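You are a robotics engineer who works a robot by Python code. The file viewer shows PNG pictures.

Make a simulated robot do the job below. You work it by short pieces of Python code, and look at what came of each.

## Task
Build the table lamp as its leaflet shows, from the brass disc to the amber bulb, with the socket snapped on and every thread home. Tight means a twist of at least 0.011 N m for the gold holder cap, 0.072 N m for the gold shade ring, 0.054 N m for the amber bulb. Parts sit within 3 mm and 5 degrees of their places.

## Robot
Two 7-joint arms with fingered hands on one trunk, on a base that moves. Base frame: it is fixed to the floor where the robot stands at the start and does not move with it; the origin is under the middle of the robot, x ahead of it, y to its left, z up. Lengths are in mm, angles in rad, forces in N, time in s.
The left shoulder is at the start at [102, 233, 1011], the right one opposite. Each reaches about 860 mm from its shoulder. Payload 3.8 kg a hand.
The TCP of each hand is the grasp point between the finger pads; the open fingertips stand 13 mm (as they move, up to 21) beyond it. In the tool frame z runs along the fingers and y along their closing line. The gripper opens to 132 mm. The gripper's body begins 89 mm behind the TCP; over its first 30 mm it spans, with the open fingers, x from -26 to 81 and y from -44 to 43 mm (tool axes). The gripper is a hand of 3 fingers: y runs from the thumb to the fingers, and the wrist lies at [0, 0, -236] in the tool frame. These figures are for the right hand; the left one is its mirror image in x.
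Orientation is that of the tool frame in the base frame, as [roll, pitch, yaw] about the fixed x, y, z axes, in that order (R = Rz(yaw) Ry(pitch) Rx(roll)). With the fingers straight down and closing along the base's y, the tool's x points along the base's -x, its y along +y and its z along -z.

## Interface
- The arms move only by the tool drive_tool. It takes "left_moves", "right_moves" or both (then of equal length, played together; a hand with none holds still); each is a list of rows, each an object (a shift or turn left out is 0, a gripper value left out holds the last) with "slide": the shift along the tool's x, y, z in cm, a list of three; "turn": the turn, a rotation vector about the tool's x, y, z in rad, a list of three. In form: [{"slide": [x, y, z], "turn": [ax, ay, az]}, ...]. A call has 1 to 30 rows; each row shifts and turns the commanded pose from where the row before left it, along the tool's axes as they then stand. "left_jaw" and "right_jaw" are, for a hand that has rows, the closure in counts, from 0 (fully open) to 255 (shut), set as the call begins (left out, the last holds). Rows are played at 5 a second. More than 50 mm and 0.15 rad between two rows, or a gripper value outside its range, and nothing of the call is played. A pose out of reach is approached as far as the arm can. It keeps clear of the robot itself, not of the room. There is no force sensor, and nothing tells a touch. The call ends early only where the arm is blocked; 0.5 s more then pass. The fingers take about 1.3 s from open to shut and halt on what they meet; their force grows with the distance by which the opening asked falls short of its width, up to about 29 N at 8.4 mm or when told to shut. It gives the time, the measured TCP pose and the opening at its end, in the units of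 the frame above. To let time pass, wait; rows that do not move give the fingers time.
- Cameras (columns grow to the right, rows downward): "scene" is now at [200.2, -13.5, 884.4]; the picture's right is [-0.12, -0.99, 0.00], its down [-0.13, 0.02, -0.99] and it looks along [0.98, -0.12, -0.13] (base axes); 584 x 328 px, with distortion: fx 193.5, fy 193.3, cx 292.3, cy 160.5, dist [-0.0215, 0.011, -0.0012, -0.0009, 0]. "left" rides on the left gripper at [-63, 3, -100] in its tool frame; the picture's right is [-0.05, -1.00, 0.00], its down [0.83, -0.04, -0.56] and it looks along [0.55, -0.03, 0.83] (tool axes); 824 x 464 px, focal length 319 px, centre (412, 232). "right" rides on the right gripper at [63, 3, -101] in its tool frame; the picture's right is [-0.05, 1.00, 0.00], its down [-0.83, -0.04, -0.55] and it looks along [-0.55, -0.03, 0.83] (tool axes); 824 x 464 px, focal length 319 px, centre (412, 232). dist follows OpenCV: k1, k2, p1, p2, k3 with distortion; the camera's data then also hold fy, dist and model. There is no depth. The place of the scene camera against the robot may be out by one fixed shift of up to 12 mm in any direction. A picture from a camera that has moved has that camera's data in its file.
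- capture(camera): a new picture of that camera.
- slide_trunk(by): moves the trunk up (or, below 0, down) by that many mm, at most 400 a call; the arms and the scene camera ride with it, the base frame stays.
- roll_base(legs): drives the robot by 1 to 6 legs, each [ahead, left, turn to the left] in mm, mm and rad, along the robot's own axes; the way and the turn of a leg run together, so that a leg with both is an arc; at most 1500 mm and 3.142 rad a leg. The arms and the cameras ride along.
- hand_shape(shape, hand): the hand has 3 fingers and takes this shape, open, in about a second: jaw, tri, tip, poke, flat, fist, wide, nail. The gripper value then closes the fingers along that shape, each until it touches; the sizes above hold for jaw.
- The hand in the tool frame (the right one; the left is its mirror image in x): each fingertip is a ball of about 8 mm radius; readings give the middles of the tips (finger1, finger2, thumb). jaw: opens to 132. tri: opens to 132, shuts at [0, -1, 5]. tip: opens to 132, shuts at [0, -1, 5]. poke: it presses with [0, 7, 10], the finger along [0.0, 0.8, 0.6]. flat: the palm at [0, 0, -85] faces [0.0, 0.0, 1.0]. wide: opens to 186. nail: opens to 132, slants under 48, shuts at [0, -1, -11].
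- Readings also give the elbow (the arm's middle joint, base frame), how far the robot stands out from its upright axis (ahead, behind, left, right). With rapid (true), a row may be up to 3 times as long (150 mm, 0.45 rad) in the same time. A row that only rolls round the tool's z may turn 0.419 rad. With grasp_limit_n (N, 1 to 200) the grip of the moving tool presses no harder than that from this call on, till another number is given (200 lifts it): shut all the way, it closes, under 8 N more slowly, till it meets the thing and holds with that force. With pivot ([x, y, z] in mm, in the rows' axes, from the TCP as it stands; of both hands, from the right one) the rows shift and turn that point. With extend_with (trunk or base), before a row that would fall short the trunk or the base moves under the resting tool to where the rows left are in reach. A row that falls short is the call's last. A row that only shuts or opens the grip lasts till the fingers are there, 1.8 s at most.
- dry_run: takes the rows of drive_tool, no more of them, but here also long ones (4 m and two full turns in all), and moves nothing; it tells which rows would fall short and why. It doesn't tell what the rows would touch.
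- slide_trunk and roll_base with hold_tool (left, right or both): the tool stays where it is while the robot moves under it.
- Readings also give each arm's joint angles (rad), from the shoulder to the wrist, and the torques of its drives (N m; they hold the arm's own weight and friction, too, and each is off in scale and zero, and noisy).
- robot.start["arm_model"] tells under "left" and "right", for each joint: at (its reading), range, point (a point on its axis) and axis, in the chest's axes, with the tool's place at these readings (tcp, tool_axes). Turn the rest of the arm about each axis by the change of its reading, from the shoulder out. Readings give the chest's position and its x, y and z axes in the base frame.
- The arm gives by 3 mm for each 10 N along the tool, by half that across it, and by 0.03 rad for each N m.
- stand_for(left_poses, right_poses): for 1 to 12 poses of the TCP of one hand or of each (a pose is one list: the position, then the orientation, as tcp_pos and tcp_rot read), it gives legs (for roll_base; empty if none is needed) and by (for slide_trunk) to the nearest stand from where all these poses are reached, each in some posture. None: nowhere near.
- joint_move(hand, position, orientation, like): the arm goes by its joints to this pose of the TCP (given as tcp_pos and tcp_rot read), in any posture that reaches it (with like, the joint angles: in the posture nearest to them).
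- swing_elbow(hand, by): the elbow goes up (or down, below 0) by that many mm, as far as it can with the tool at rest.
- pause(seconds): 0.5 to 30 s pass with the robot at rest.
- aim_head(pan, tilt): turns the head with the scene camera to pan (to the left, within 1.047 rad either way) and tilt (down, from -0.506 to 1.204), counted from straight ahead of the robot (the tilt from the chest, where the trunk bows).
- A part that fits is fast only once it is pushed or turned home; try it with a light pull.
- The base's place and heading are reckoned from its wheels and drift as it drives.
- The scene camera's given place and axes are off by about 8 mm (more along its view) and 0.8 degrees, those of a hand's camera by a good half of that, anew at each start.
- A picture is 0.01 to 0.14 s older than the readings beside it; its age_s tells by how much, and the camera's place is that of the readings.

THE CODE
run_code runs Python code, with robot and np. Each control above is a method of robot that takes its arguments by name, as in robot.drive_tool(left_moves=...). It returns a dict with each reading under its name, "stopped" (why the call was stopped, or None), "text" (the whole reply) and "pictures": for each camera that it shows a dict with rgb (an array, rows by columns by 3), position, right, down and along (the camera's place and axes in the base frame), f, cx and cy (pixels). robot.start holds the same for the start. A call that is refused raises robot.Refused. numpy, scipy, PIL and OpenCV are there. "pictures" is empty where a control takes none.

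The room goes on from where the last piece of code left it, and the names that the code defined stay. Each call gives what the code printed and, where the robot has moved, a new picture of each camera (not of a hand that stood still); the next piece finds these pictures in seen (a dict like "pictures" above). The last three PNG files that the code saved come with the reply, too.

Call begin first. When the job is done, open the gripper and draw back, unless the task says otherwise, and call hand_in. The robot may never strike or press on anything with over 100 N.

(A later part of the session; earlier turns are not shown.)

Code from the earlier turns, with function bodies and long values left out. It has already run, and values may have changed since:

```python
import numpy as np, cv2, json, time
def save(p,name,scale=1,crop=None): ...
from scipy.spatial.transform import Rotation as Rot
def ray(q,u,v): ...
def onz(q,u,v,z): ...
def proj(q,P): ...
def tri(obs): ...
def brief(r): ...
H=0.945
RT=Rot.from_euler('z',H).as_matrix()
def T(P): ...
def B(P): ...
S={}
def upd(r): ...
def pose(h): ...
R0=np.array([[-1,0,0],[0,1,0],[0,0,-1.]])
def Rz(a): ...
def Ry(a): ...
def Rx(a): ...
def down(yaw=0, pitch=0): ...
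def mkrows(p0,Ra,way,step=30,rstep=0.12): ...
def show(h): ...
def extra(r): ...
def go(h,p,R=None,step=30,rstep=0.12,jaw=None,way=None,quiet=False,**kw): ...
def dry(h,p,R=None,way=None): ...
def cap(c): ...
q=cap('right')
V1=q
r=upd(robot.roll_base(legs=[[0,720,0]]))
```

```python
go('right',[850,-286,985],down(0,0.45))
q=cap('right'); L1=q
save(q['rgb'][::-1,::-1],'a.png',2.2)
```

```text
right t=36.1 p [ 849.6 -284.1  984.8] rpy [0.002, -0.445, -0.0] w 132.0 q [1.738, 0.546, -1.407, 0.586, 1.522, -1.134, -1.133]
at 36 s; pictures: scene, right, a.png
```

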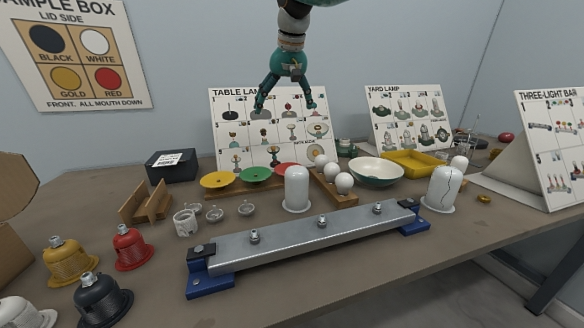

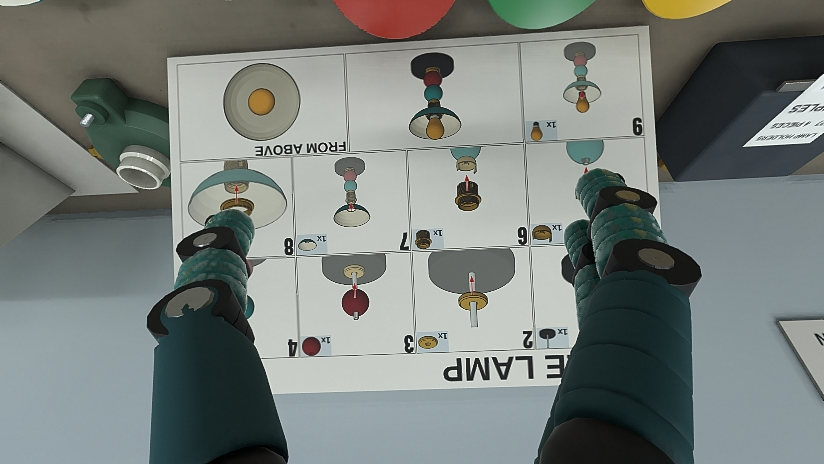

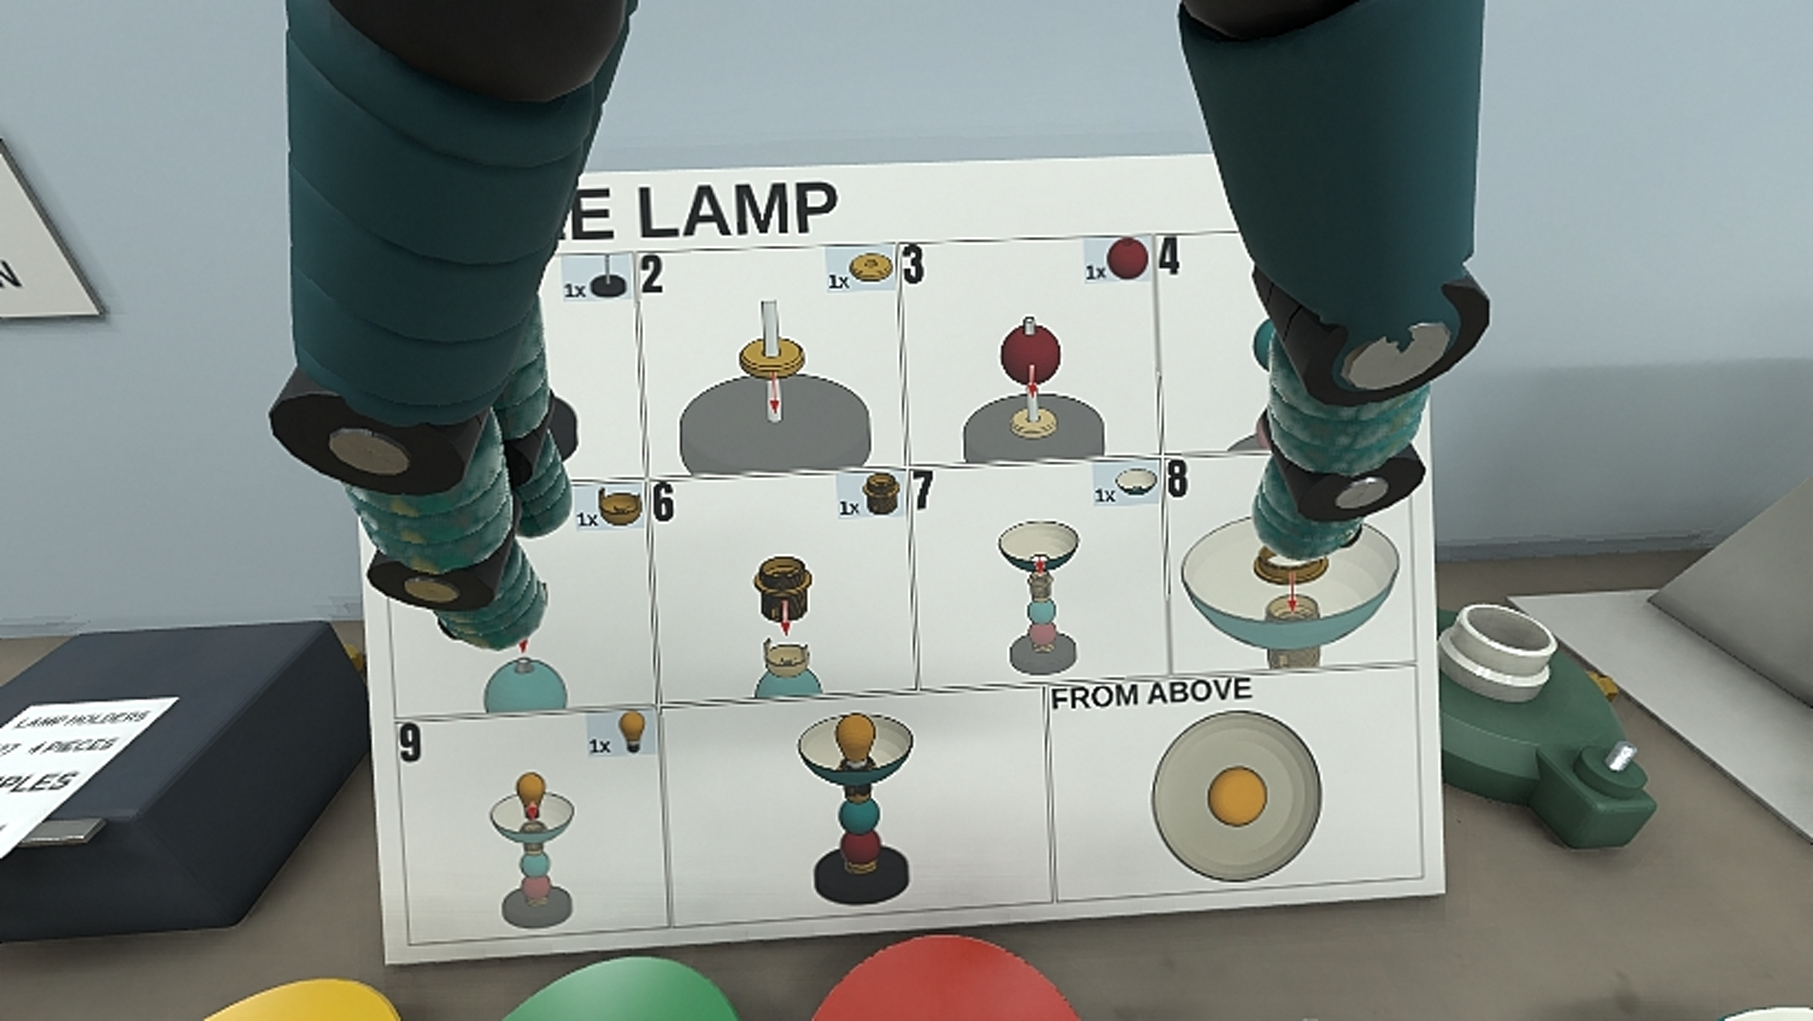

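```python
pts={}
for n,(u,v) in dict(BL=(385,963),BR=(1445,893)).items():
    print(n,onz(L1,823.5-u/2.2,463.5-v/2.2,772))
go('right',[760,-200,1030],down(0,0.45))
r=upd(robot.roll_base(legs=[[100,0,0]])); extra(r);show('right')
go('right',[905,-175,965],down(0,0.45))
q=cap('right'); L2=q
save(q['rgb'][::-1,::-1],'a.png',3.5,(200,100,640,400))
go('right',[905,-400,965],down(0,0.45))
q=cap('right'); L3=q
save(q['rgb'][::-1,::-1],'b.png',3.5,(200,100,640,400))
```

```text
BL [899.5 -83.9 772. ]
BR [ 901.7 -493.3  772. ]
right t=37.5 p [ 759.1 -203.6 1027.7] rpy [-0.002, -0.455, -0.002] w 132.0 q [1.876, 0.731, -1.508, 1.255, 1.457, -1.216, -0.592]
right t=39.2 p [ 860.3 -201.2 1027.6] rpy [-0.001, -0.454, -0.001] w 132.0 q [1.874, 0.73, -1.508, 1.251, 1.459, -1.216, -0.595]
right t=40.3 p [ 905.1 -173.8  964. ] rpy [0.002, -0.453, -0.001] w 132.0 q [1.78, 0.496, -1.503, 0.887, 1.433, -1.129, -0.733]
right t=42.4 p [ 905.2 -401.2  966. ] rpy [0.002, -0.446, 0.002] w 132.0 q [1.641, 0.951, -1.447, 1.047, 1.532, -1.054, -1.077]
at 42 s; pictures: scene, right, left, a.png, b.png
```

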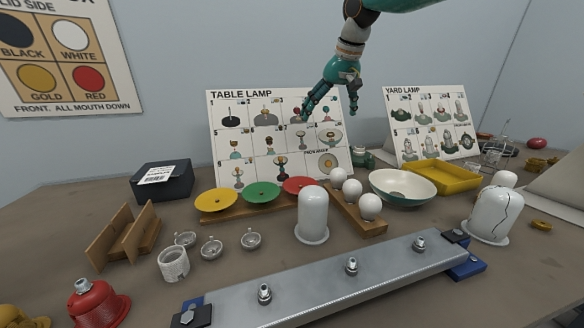

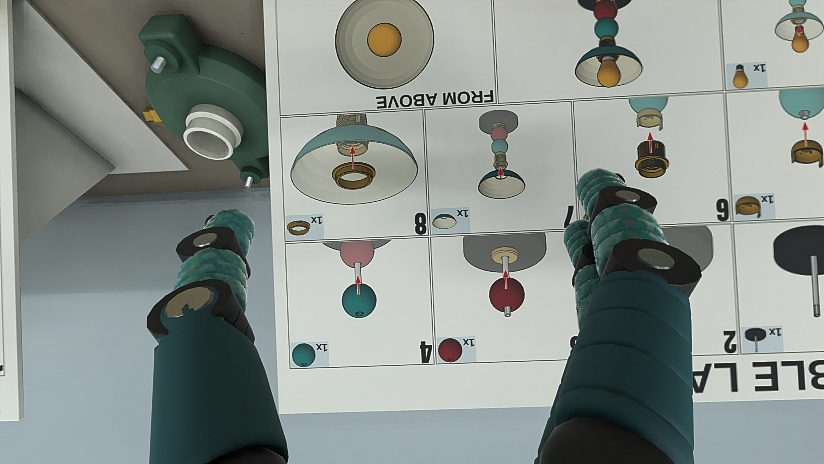

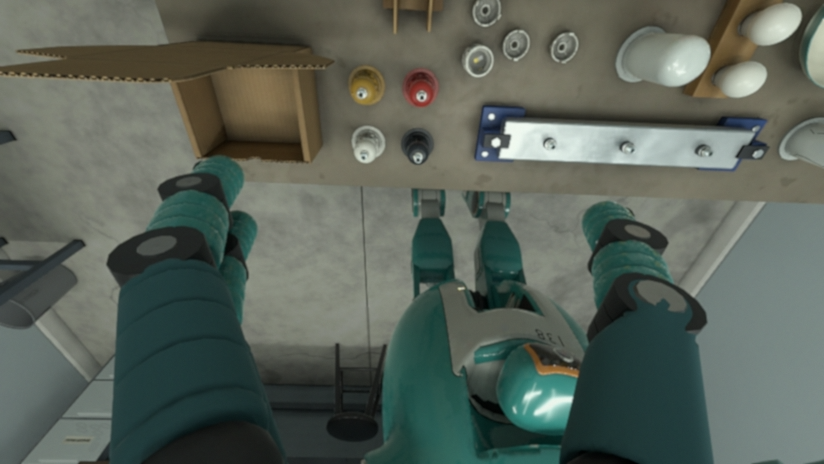

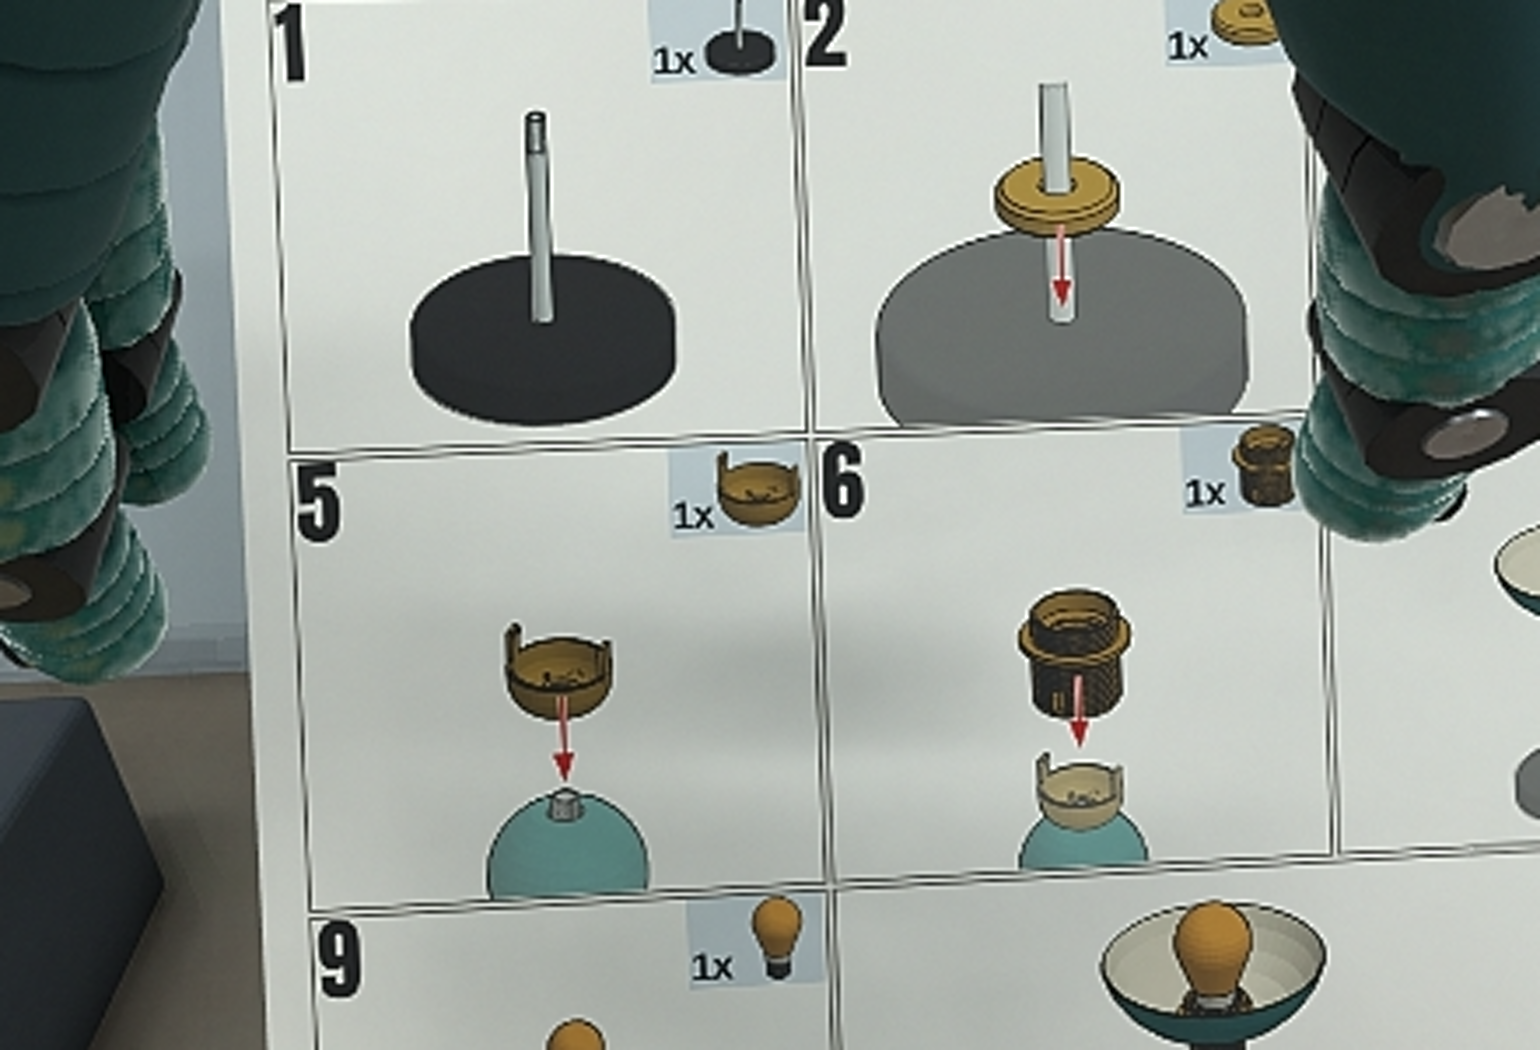

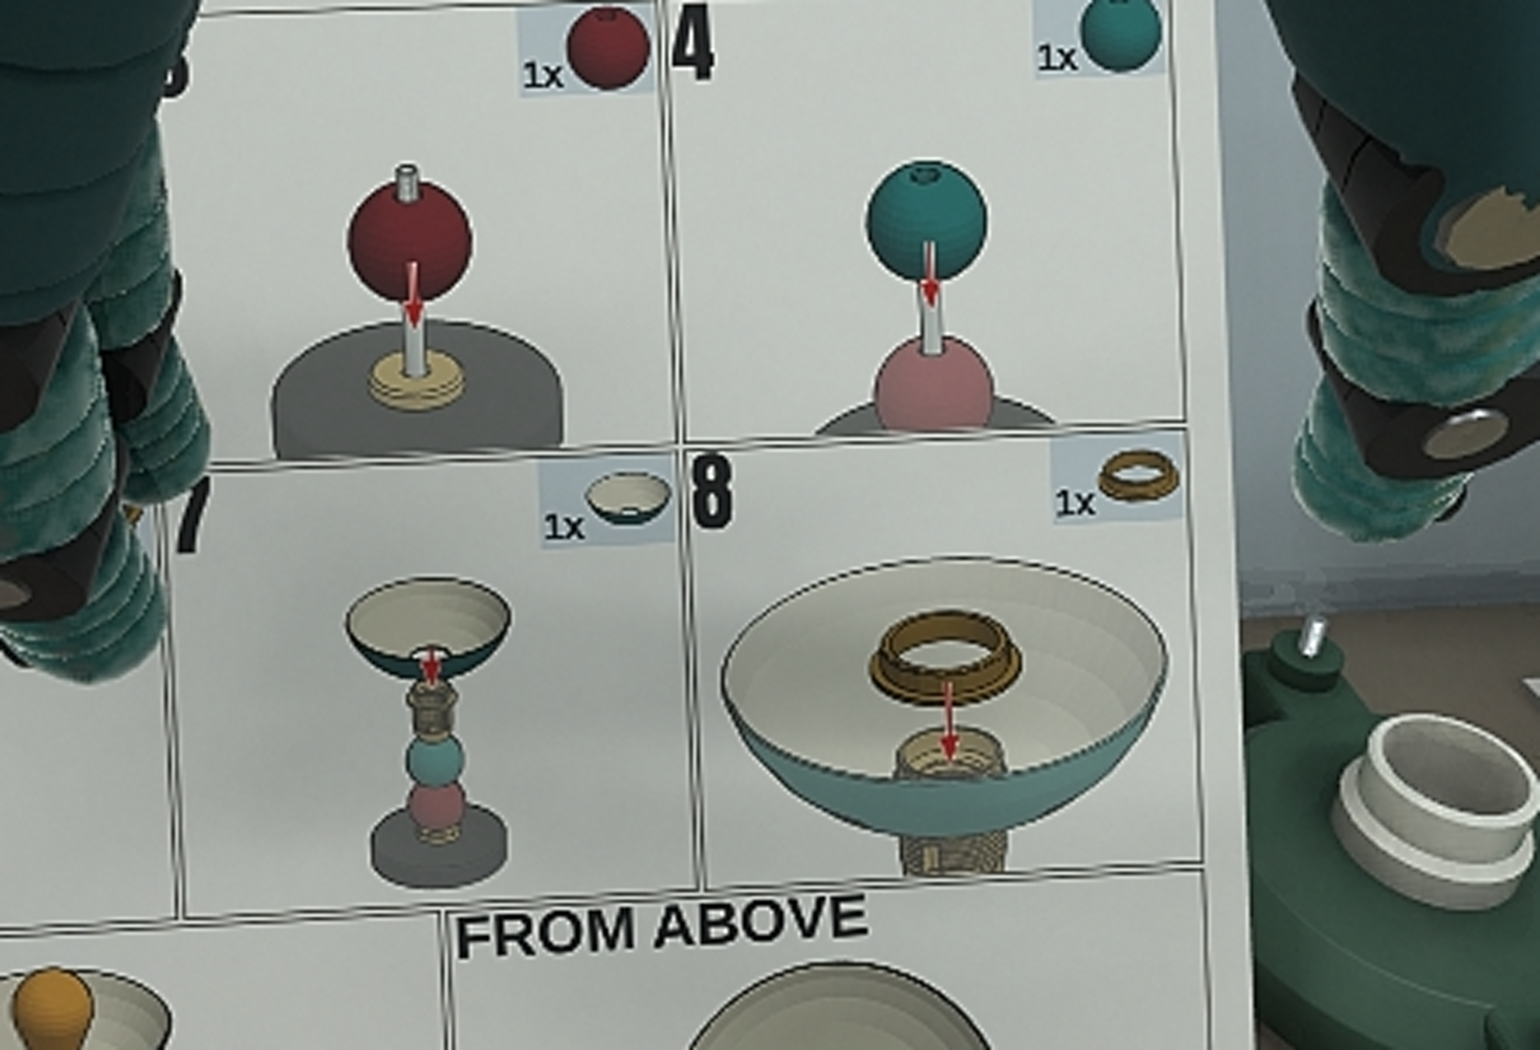

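```python
go('right',[640,-300,1180],down(0,0.1))
def basepos(): return T(S['robot x, y, heading'][:2]+[0]), S['robot x, y, heading'][2]-H
bp,bh=basepos(); print(bp,bh); show('left')
tgt=[bp[0]+230,bp[1]+480,1100]; Rl=down(np.pi/2,-0.5)
dry('left',tgt,Rl)
```

```text
right t=45.2 p [ 639.  -300.8 1176.4] rpy [-0.006, -0.105, 0.001] w 132.0 q [2.108, 1.243, -1.347, 1.784, 1.983, -1.716, -0.536]
[ 201.5 -104.7    0. ] 0.0030000000000000027
left t=45.2 p [ 663.7   65.2 1198.2] rpy [-0.002, -0.002, 0.002] w 132.0 q [1.911, 1.004, -0.99, 1.508, -1.267, 2.011, -0.529]
every row is in reach
left fingertips at the last pose, as now bent (base frame): [[-101.0, 515.0, 1090.0], [-84.0, 503.0, 1101.0], [-6.0, 630.0, 1096.0]]
at 45 s; pictures: scene, right
```

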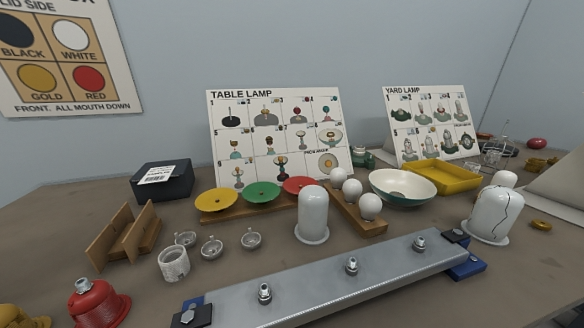

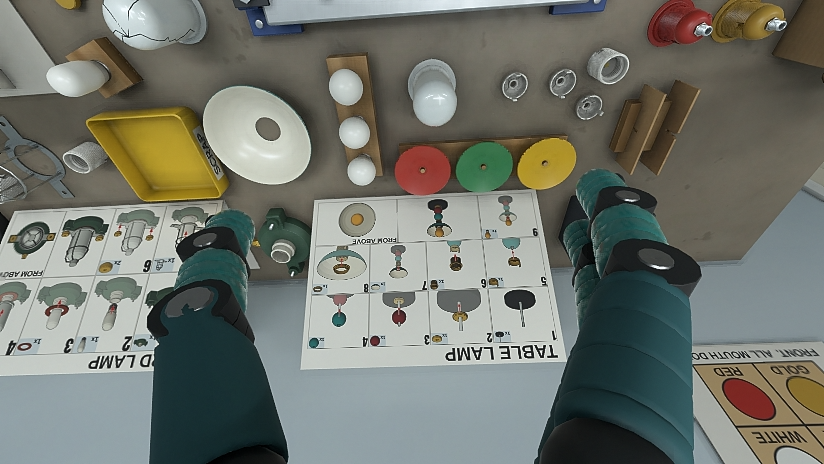

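```python
go('left',None,way=[([480,300,1190],down(1.0,-0.25)),(tgt,Rl)])
q=cap('left'); SV=q
im=q['rgb'].copy()
for X in (201,301,401,460):
    pts=proj(q,[[X,bp[1],z] for z in (500,772,1030,1250)])
    for a,b in zip(pts[:-1],pts[1:]): cv2.line(im,tuple(a.astype(int)),tuple(b.astype(int)),(255,0,0),1)
    for a in pts: cv2.circle(im,tuple(a.astype(int)),3,(255,255,0),-1)
save(im[::-1,::-1],'a.png',2)
print(S['stands out'])
```

```text
left t=48.8 p [ 432.2  376.3 1102.2] rpy [0.005, 0.501, 1.57] w 132.0 q [1.695, 2.318, -1.511, 1.829, -0.754, 1.679, -0.091]
[470.0, 280.0, 647.0, 502.0]
at 49 s; pictures: scene, left, a.png
```

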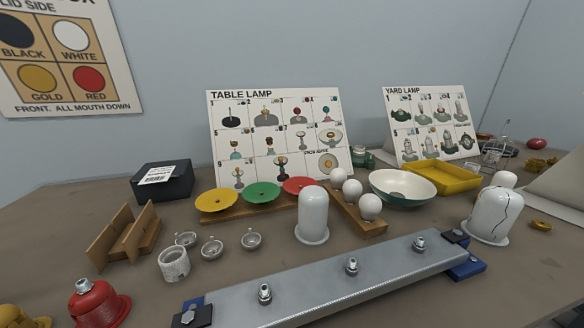

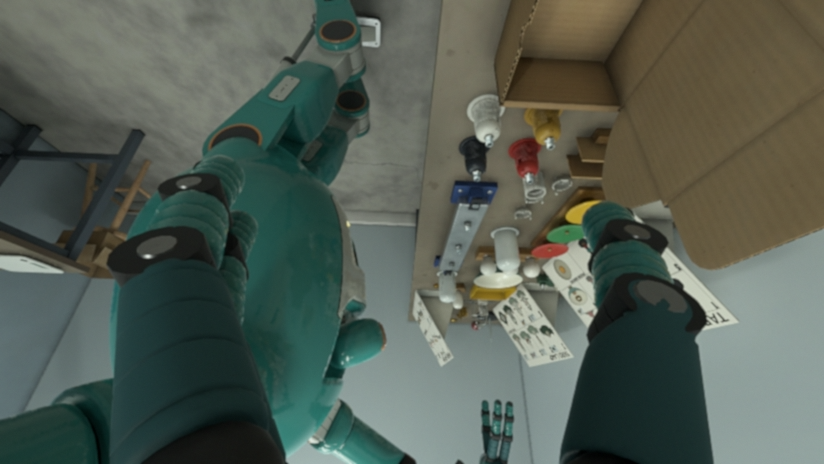

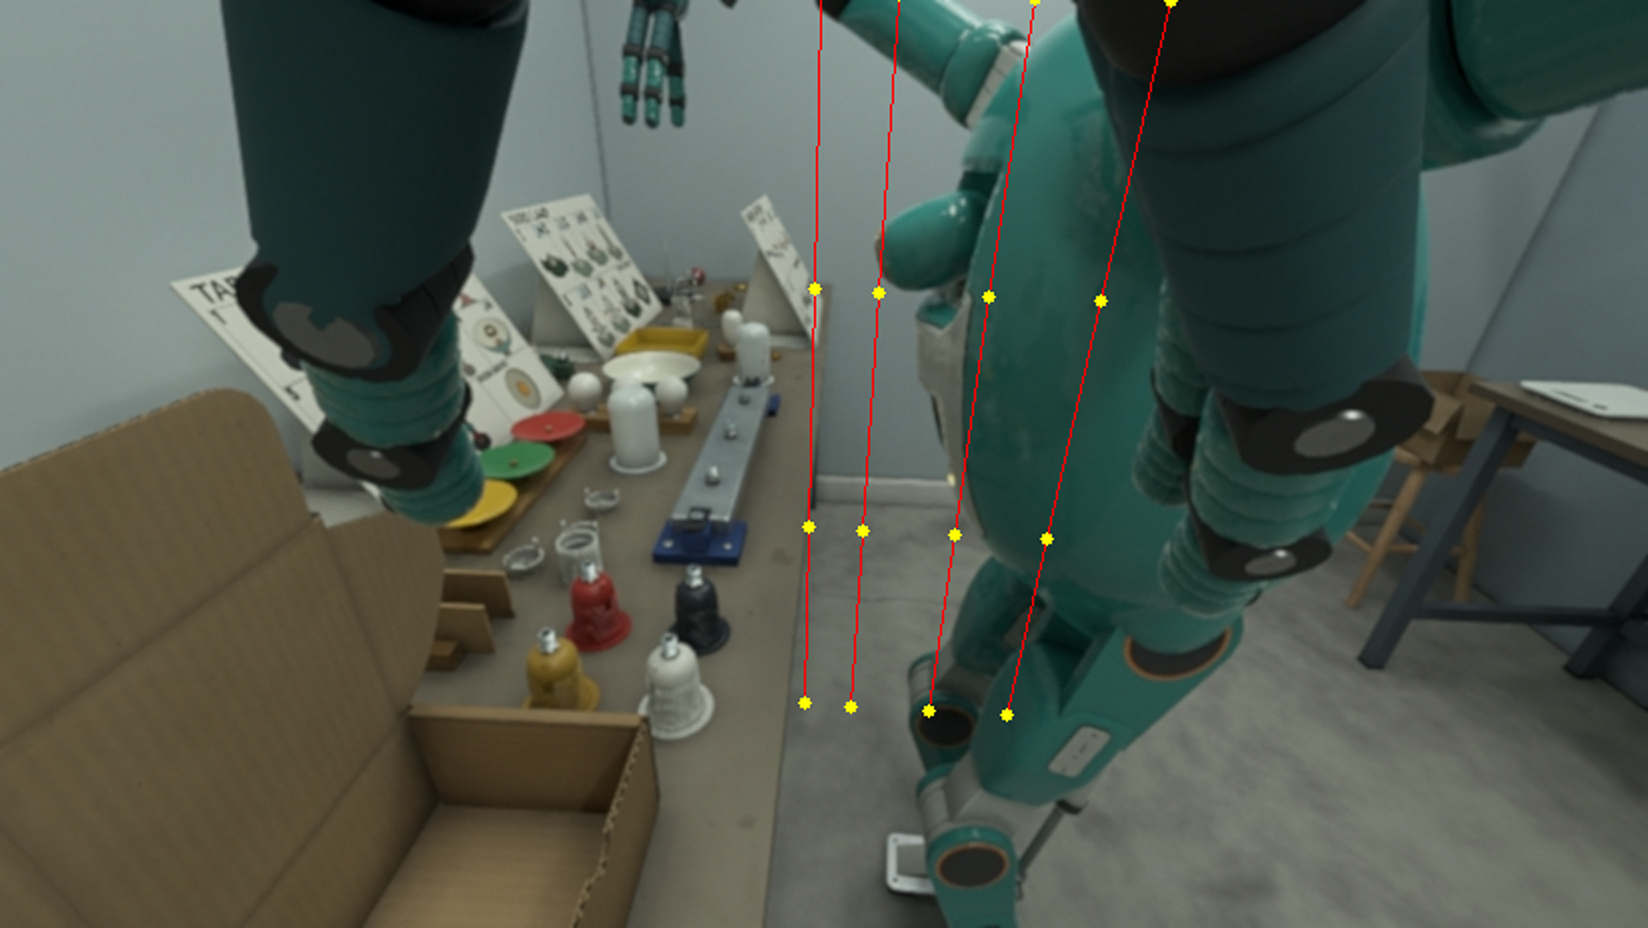

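```python
go('left',None,way=[([480,300,1190],down(1.0,-0.25)),([620,120,1190],down(0,0))])
r=upd(robot.roll_base(legs=[[0,-815,0],[0,0,0.38]])); extra(r); print(basepos(),S['stands out'])
show('right');show('left')
AM=robot.start['arm_model']
def chest():
    return T(S['chest position']), RT.T@np.array(S['chest axes']).T
def fk(h,q,ch=None):
    m=AM[h]; c,C=ch or chest()
    R=np.eye(3);t=np.zeros(3);P=[]
    for i in range(7):
        p=np.array(m['point'][i]);a=np.array(m['axis'][i])
        P.append(R@p+t)
        Ri=Rot.from_rotvec(a/np.linalg.norm(a)*(q[i]-m['at'][i])).as_matrix()
        t=t+R@(p-Ri@p);R=R@Ri
    P.append(R@np.array(m['tcp'])+t)
    return np.array(P)@C.T+c, C@R@np.array(m['tool_axes']).T
P,R=fk('right',S['right_joint angles']);print(P);print(np.round(R,3).tolist(),np.round(pose('right')[1],3).tolist()); print(T(S['right_elbow']))
```

```text
left t=52.4 p [ 618.9  119.  1189. ] rpy [0.003, -0.004, -0.002] w 132.0 q [1.969, 1.264, -1.164, 1.74, -1.126, 1.883, -0.564]
(array([ 192. , -934.3,    0. ]), 0.366) [503.0, 280.0, 512.0, 502.0]
right t=61.3 p [ 672.3 -961.8 1176.5] rpy [-0.009, -0.102, 0.37] w 132.0 q [2.094, 1.236, -1.356, 1.777, 1.979, -1.709, -0.543]
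left t=61.3 p [ 501.6 -576.2 1188.5] rpy [0.002, -0.004, 0.368] w 132.0 q [1.969, 1.264, -1.164, 1.742, -1.124, 1.881, -0.562]
[[  266.3 -1095.1  1172.5]
 [  308.9 -1143.   1198.2]
 [  386.5 -1183.6  1239.3]
 [  577.1 -1251.8  1343.4]
 [  617.2 -1166.1  1374.9]
 [  648.7  -969.7  1412. ]
 [  654.2  -968.   1357.3]
 [  672.1  -962.5  1176.9]]
[[-0.928, -0.36, 0.098], [-0.358, 0.933, 0.031], [-0.103, -0.007, -0.995]] [[-0.928, -0.36, 0.098], [-0.359, 0.933, 0.029], [-0.102, -0.009, -0.995]]
[  578.  -1250.   1344.2]
at 61 s; pictures: scene, right, left
```

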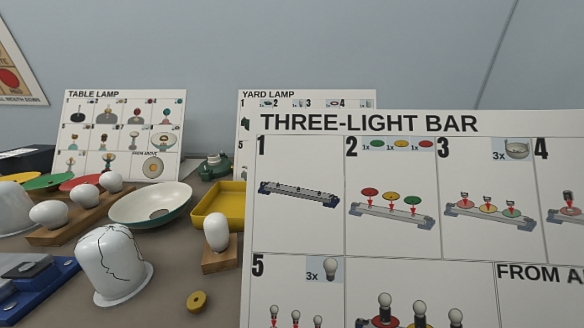

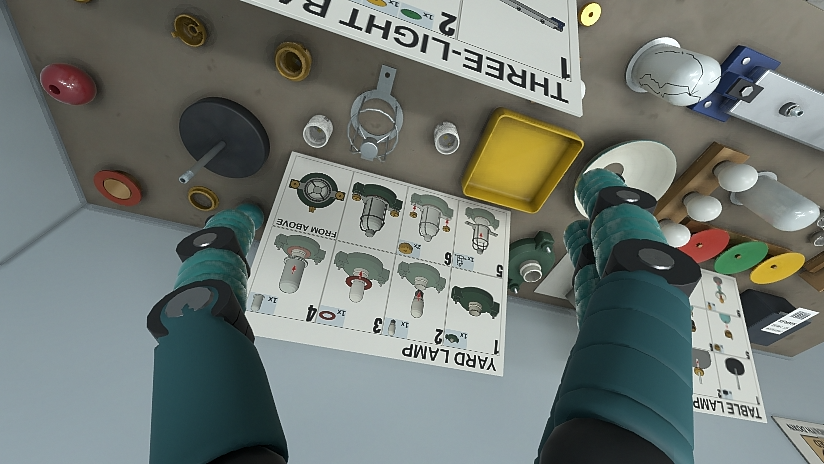

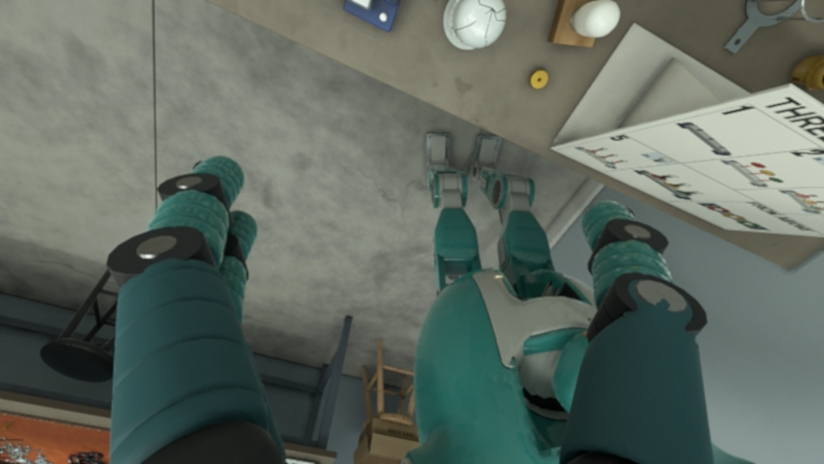

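```python
ql=cap('left'); qr=cap('right')
for u,v in [(207,0),(450,115),(789,271),(551,149)]: print(onz(ql,u,v,772))
for u,v in [(86,205),(20,45)]: print('wall side',onz(qr,u,v,772))
print('leaf top',onz(qr,582,116,1030),onz(qr,240,0,1030))
def basemove(dX,dY,dh=0):
    bp,bh=basepos(); d=Rz(-bh)@np.array([dX,dY,0.])
    r=upd(robot.roll_base(legs=[[float(d[0]),float(d[1]),float(dh)]])); extra(r); print('base',basepos(),S['stands out'],S['time_s'])
basemove(80,0)
```

```text
[ 469.6 -294.4  772. ]
[ 471. -655.  772.]
[  482.  -1458.9   772. ]
[ 491.3 -833.8  772. ]
wall side [ 1127.8 -1464.7   772. ]
wall side [  849.5 -1468.8   772. ]
leaf top [ 647.  -835.1 1030. ] [  652.5 -1079.4  1030. ]
base (array([ 273.4, -936.7,    0. ]), 0.366) [502.0, 280.0, 512.0, 501.0] 62.9
at 63 s; pictures: scene, right, left
```

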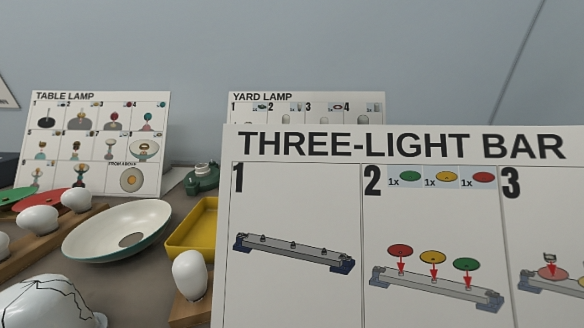

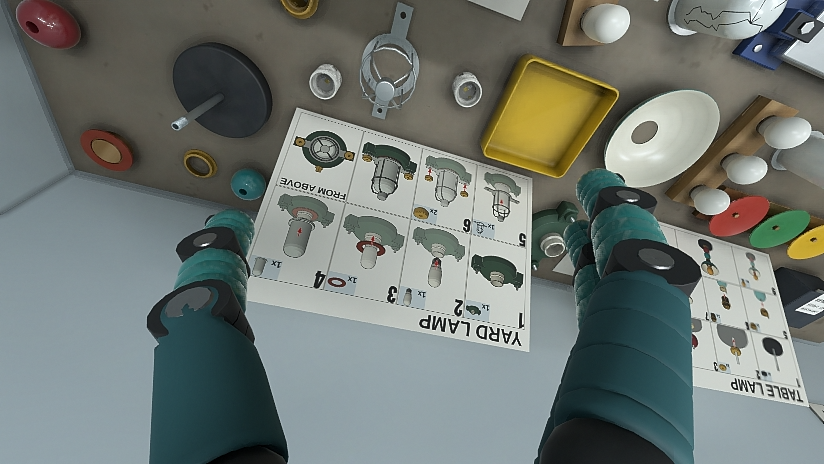

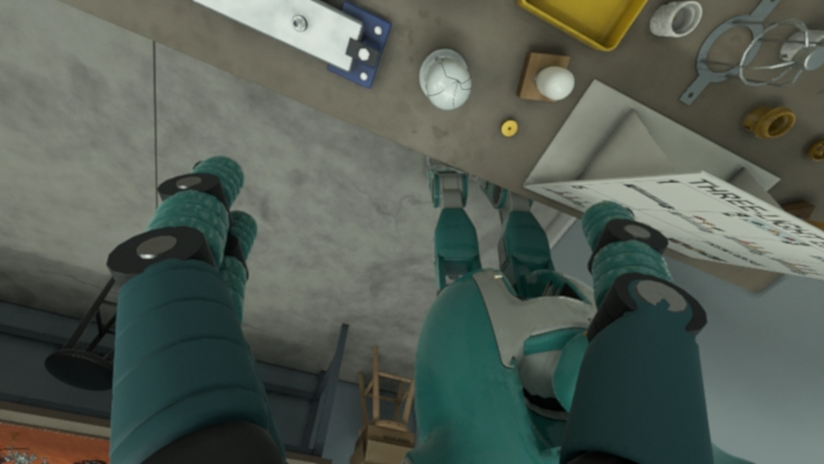

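```python
go('left',[465,-470,1080],down(np.pi/2,-0.45))
q=cap('left'); SV=q
def side(q):
    bp,bh=basepos()
    im=q['rgb'].copy()
    for X in (370,420,470):
        pts=proj(q,[[X,bp[1],z] for z in (500,772,1030,1250)])
        for a,b in zip(pts[:-1],pts[1:]): cv2.line(im,tuple(a.astype(int)),tuple(b.astype(int)),(255,0,0),1)
        for a in pts: cv2.circle(im,tuple(a.astype(int)),2,(255,255,0),-1)
    save(im[::-1,::-1],'a.png',2)
side(q)
```

```text
left t=65.6 p [ 465.3 -468.5 1077.7] rpy [-0.001, 0.447, 1.568] w 132.0 q [1.571, 1.82, -1.295, 1.817, -0.827, 1.578, 0.0]
at 66 s; pictures: scene, left, a.png
```

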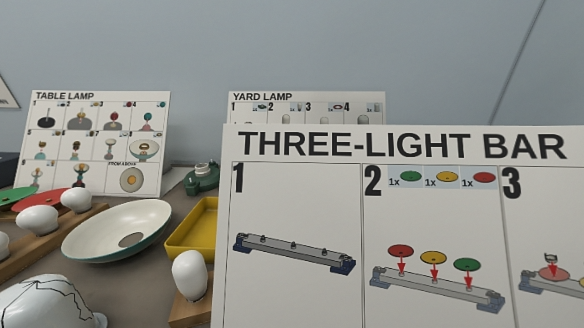

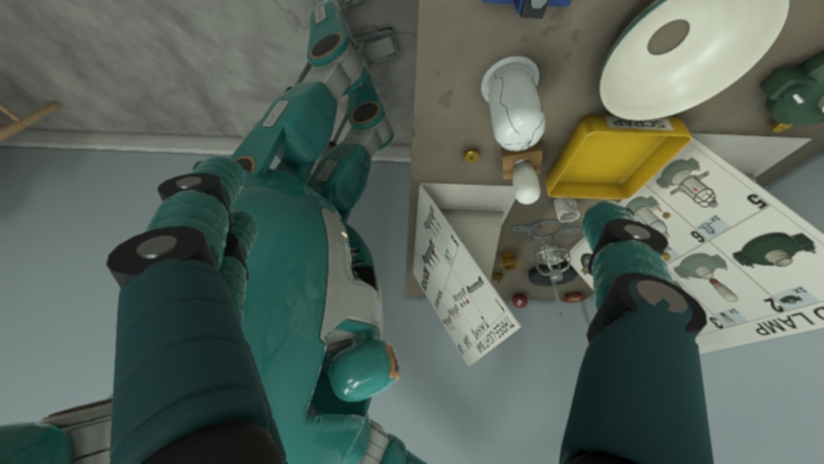

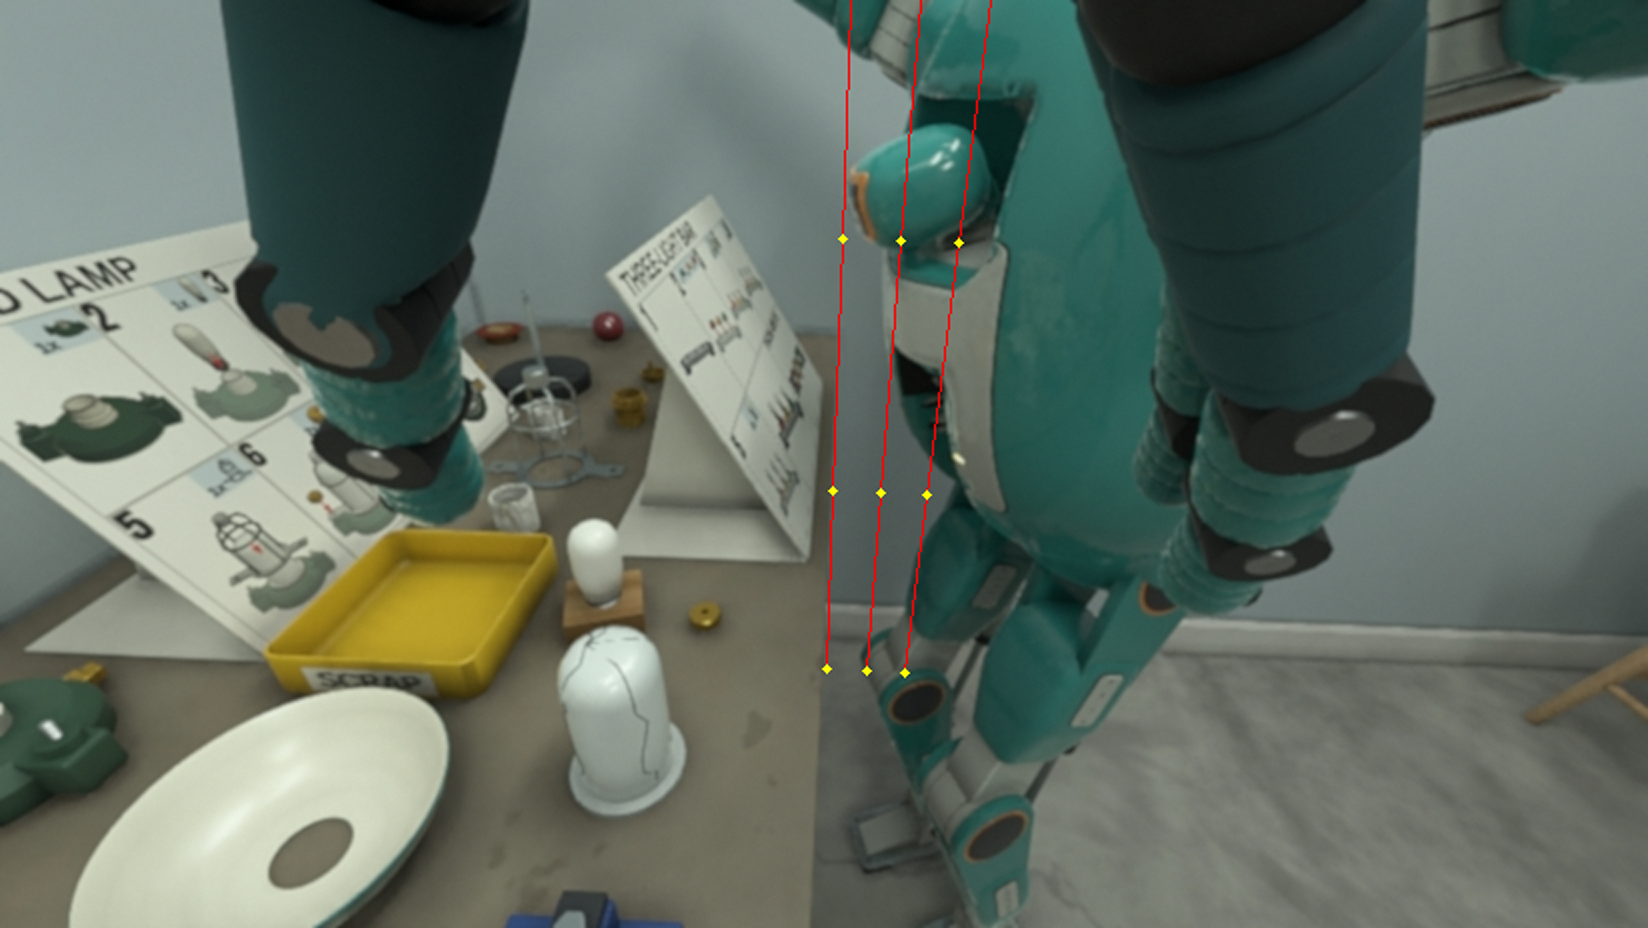

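```python
basemove(65,0)
q=cap('left'); side(q)
show('right')
for n,p,R in [('lamp top',[898,-1208,1040],down(0)),('lamp low',[898,-1208,810],down(0)),('teal',[1044,-1170,795],down(0)),('ring',[1038,-1258,785],down(0)),('red',[876,-1411,795],down(-1.57)),('disc',[744,-1380,785],down(-1.57)),('shade',[760,-572,820],down(0))]:
    print(n); dry('right',None,way=[([p[0],p[1],1080],R),(p,R)])
```

```text
base (array([ 341. , -937.4,    0. ]), 0.3690000000000001) [469.0, 280.0, 612.0, 501.0] 67.2
right t=67.2 p [ 817.4 -961.  1177.9] rpy [-0.009, -0.102, 0.368] w 132.0 q [2.094, 1.237, -1.356, 1.777, 1.979, -1.709, -0.543]
lamp top
every row is in reach
right fingertips at the last pose, as now bent (base frame): [[1438.0, 56.0, 1033.0], [1452.0, 75.0, 1033.0], [1566.0, -22.0, 1034.0]]
lamp low
every row is in reach
right fingertips at the last pose, as now bent (base frame): [[1438.0, 56.0, 803.0], [1452.0, 76.0, 803.0], [1566.0, -21.0, 804.0]]
teal
every row is in reach
right fingertips at the last pose, as now bent (base frame): [[1493.0, 197.0, 789.0], [1507.0, 216.0, 789.0], [1620.0, 119.0, 789.0]]
ring
every row is in reach
right fingertips at the last pose, as now bent (base frame): [[1560.0, 140.0, 778.0], [1574.0, 160.0, 778.0], [1688.0, 63.0, 779.0]]
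red
every row is in reach
right fingertips at the last pose, as now bent (base frame): [[1690.0, -47.0, 788.0], [1710.0, -61.0, 788.0], [1613.0, -175.0, 789.0]]
disc
every row is in reach
right fingertips at the last pose, as now bent (base frame): [[1588.0, -136.0, 778.0], [1607.0, -150.0, 778.0], [1510.0, -264.0, 779.0]]
shade
right hand would fall short: row 3, 4, 5 (row 3: the arm is stretched; short by 47.0 mm and 0.035 rad; the last pose is in reach with the trunk moved by -50.0 mm; with extend_with the robot looks for a place from which the rows are in reach)
right fingertips at the last pose, as now bent (base frame): [[842.0, 316.0, 815.0], [856.0, 336.0, 815.0], [969.0, 239.0, 816.0]]
at 67 s; pictures: scene, right, left, a.png
```

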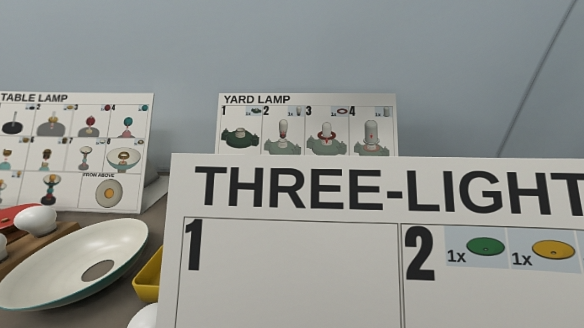

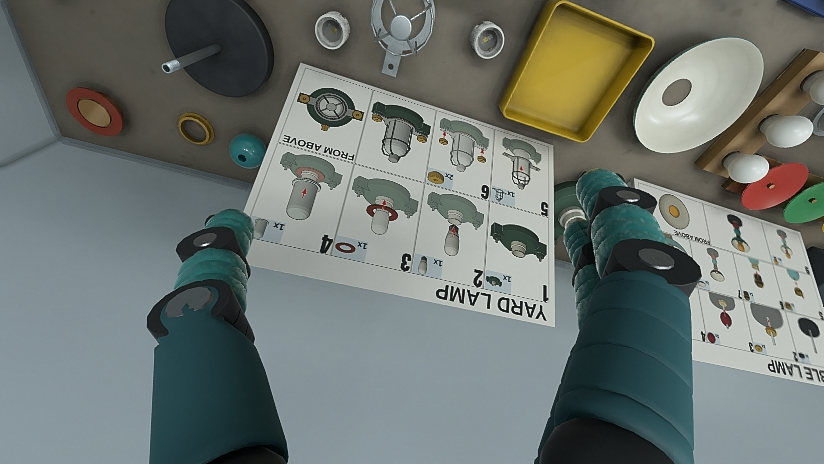

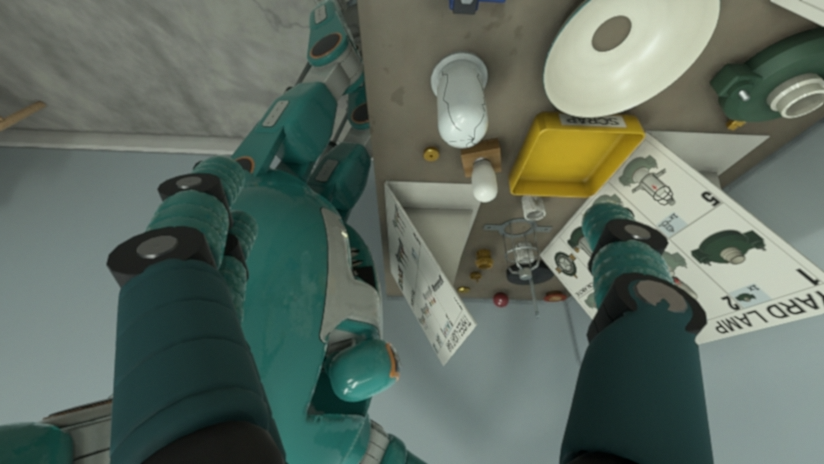

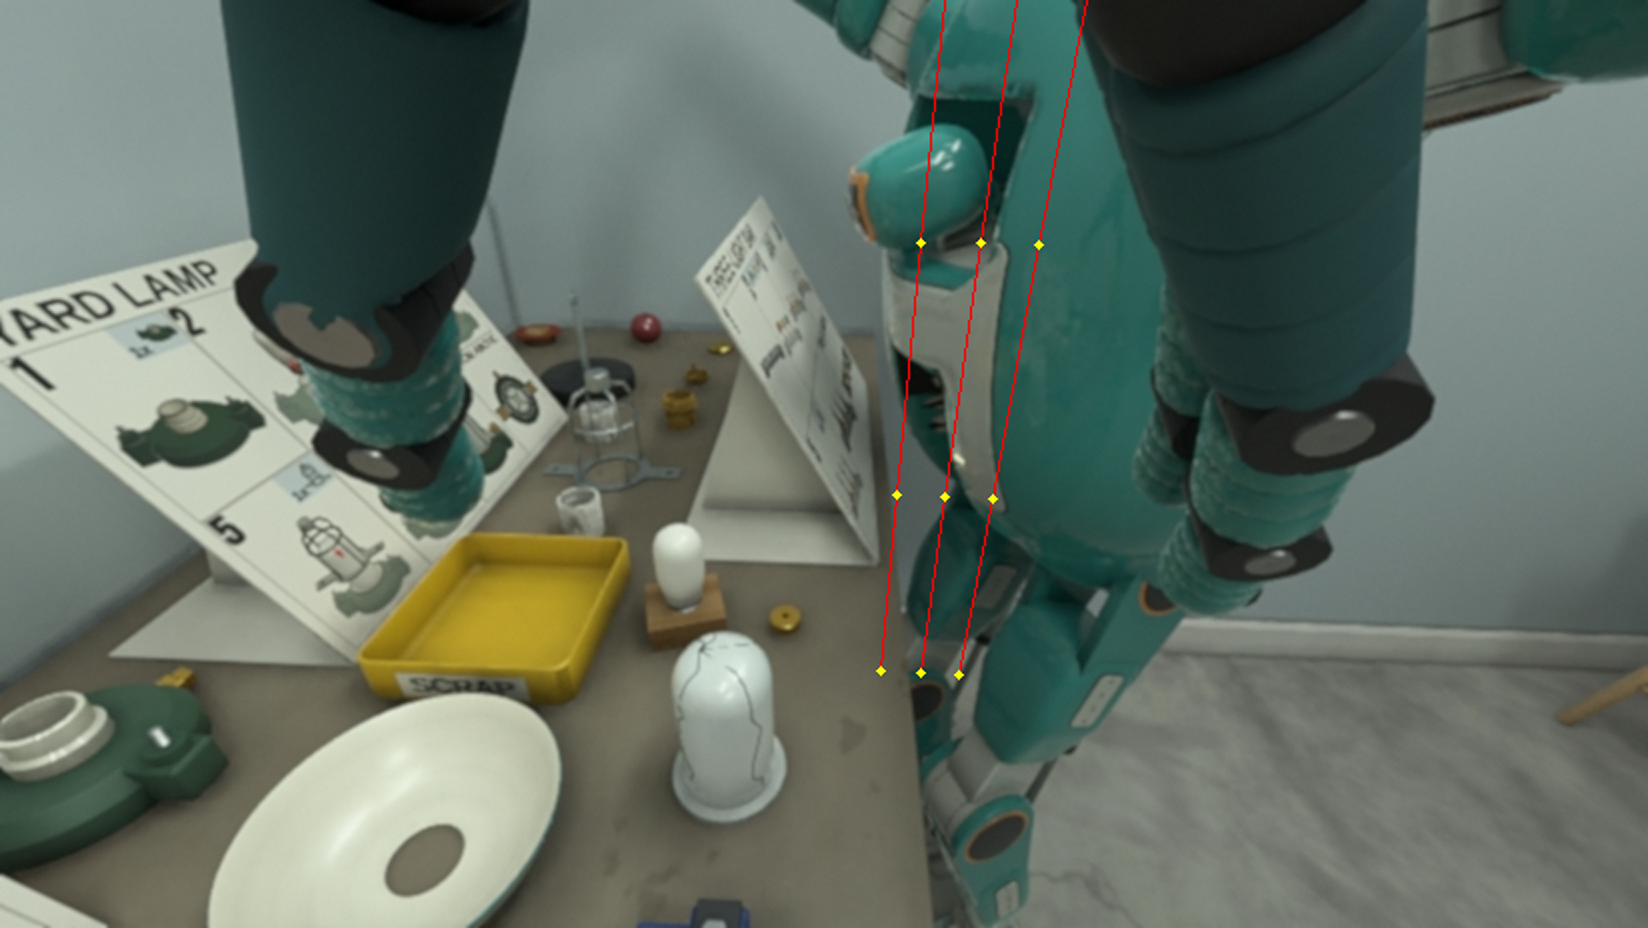

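```python
def segd(a,b,c,d):
    s=np.linspace(0,1,25)[:,None];A=a+(b-a)*s;C=c+(d-c)*np.linspace(0,1,60)[:,None]
    return np.linalg.norm(A[:,None]-C[None],axis=2).min()
LE=(np.array([647,-835,1030.]),np.array([655,-1250,1030.]))
def clr(h='right'):
    P,R=fk(h,S[h+'_joint angles'])
    print('   elbow',P[3],'wrist',P[5],'leaflet d: upper %.0f fore %.0f hand %.0f'%(segd(P[1],P[3],*LE),segd(P[3],P[5],*LE),segd(P[5],P[7],*LE)),'chest',chest()[0])
VW=[]
def view(p,R,**k):
    go('right',p,R,**k); clr()
    q=cap('right'); q['tp'],q['tR']=pose('right'); VW.append(q); return q
def up(q,name,scale=2,crop=None): save(q['rgb'][::-1,::-1],name,scale,crop)
q=view([850,-1210,1090],down(0)); up(q,'a.png')
q=view([850,-1250,1060],down(-0.8)); up(q,'b.png')
q=view([850,-1280,1040],down(-1.57)); up(q,'c.png')
```

```text
right t=69.4 p [  852.4 -1207.8  1086.3] rpy [-0.003, 0.002, -0.001] w 132.0 q [1.772, 1.803, -1.422, 1.838, 1.902, -1.642, -0.777]
   elbow [  626.4 -1400.3  1293.4] wrist [  854.3 -1209.2  1323.9] leaflet d: upper 242 fore 291 hand 208 chest [ 331.4 -938.8 1177.6]
right t=71.3 p [  849.6 -1249.8  1060.8] rpy [0.005, -0.001, -0.806] w 132.0 q [1.679, 1.899, -1.436, 1.852, 1.88, -1.56, -0.086]
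   elbow [  600.6 -1417.   1289.4] wrist [  849.4 -1251.4  1296.9] leaflet d: upper 246 fore 284 hand 198 chest [ 331.5 -938.7 1177.6]
right t=73.2 p [  850.9 -1283.1  1042. ] rpy [0.0, 0.003, -1.567] w 132.0 q [1.595, 1.946, -1.44, 1.822, 1.873, -1.504, 0.579]
   elbow [  587.3 -1424.   1288.2] wrist [  851.1 -1283.9  1277.4] leaflet d: upper 247 fore 281 hand 199 chest [ 331.5 -938.7 1177.6]
at 73 s; pictures: scene, right, a.png, b.png, c.png
```

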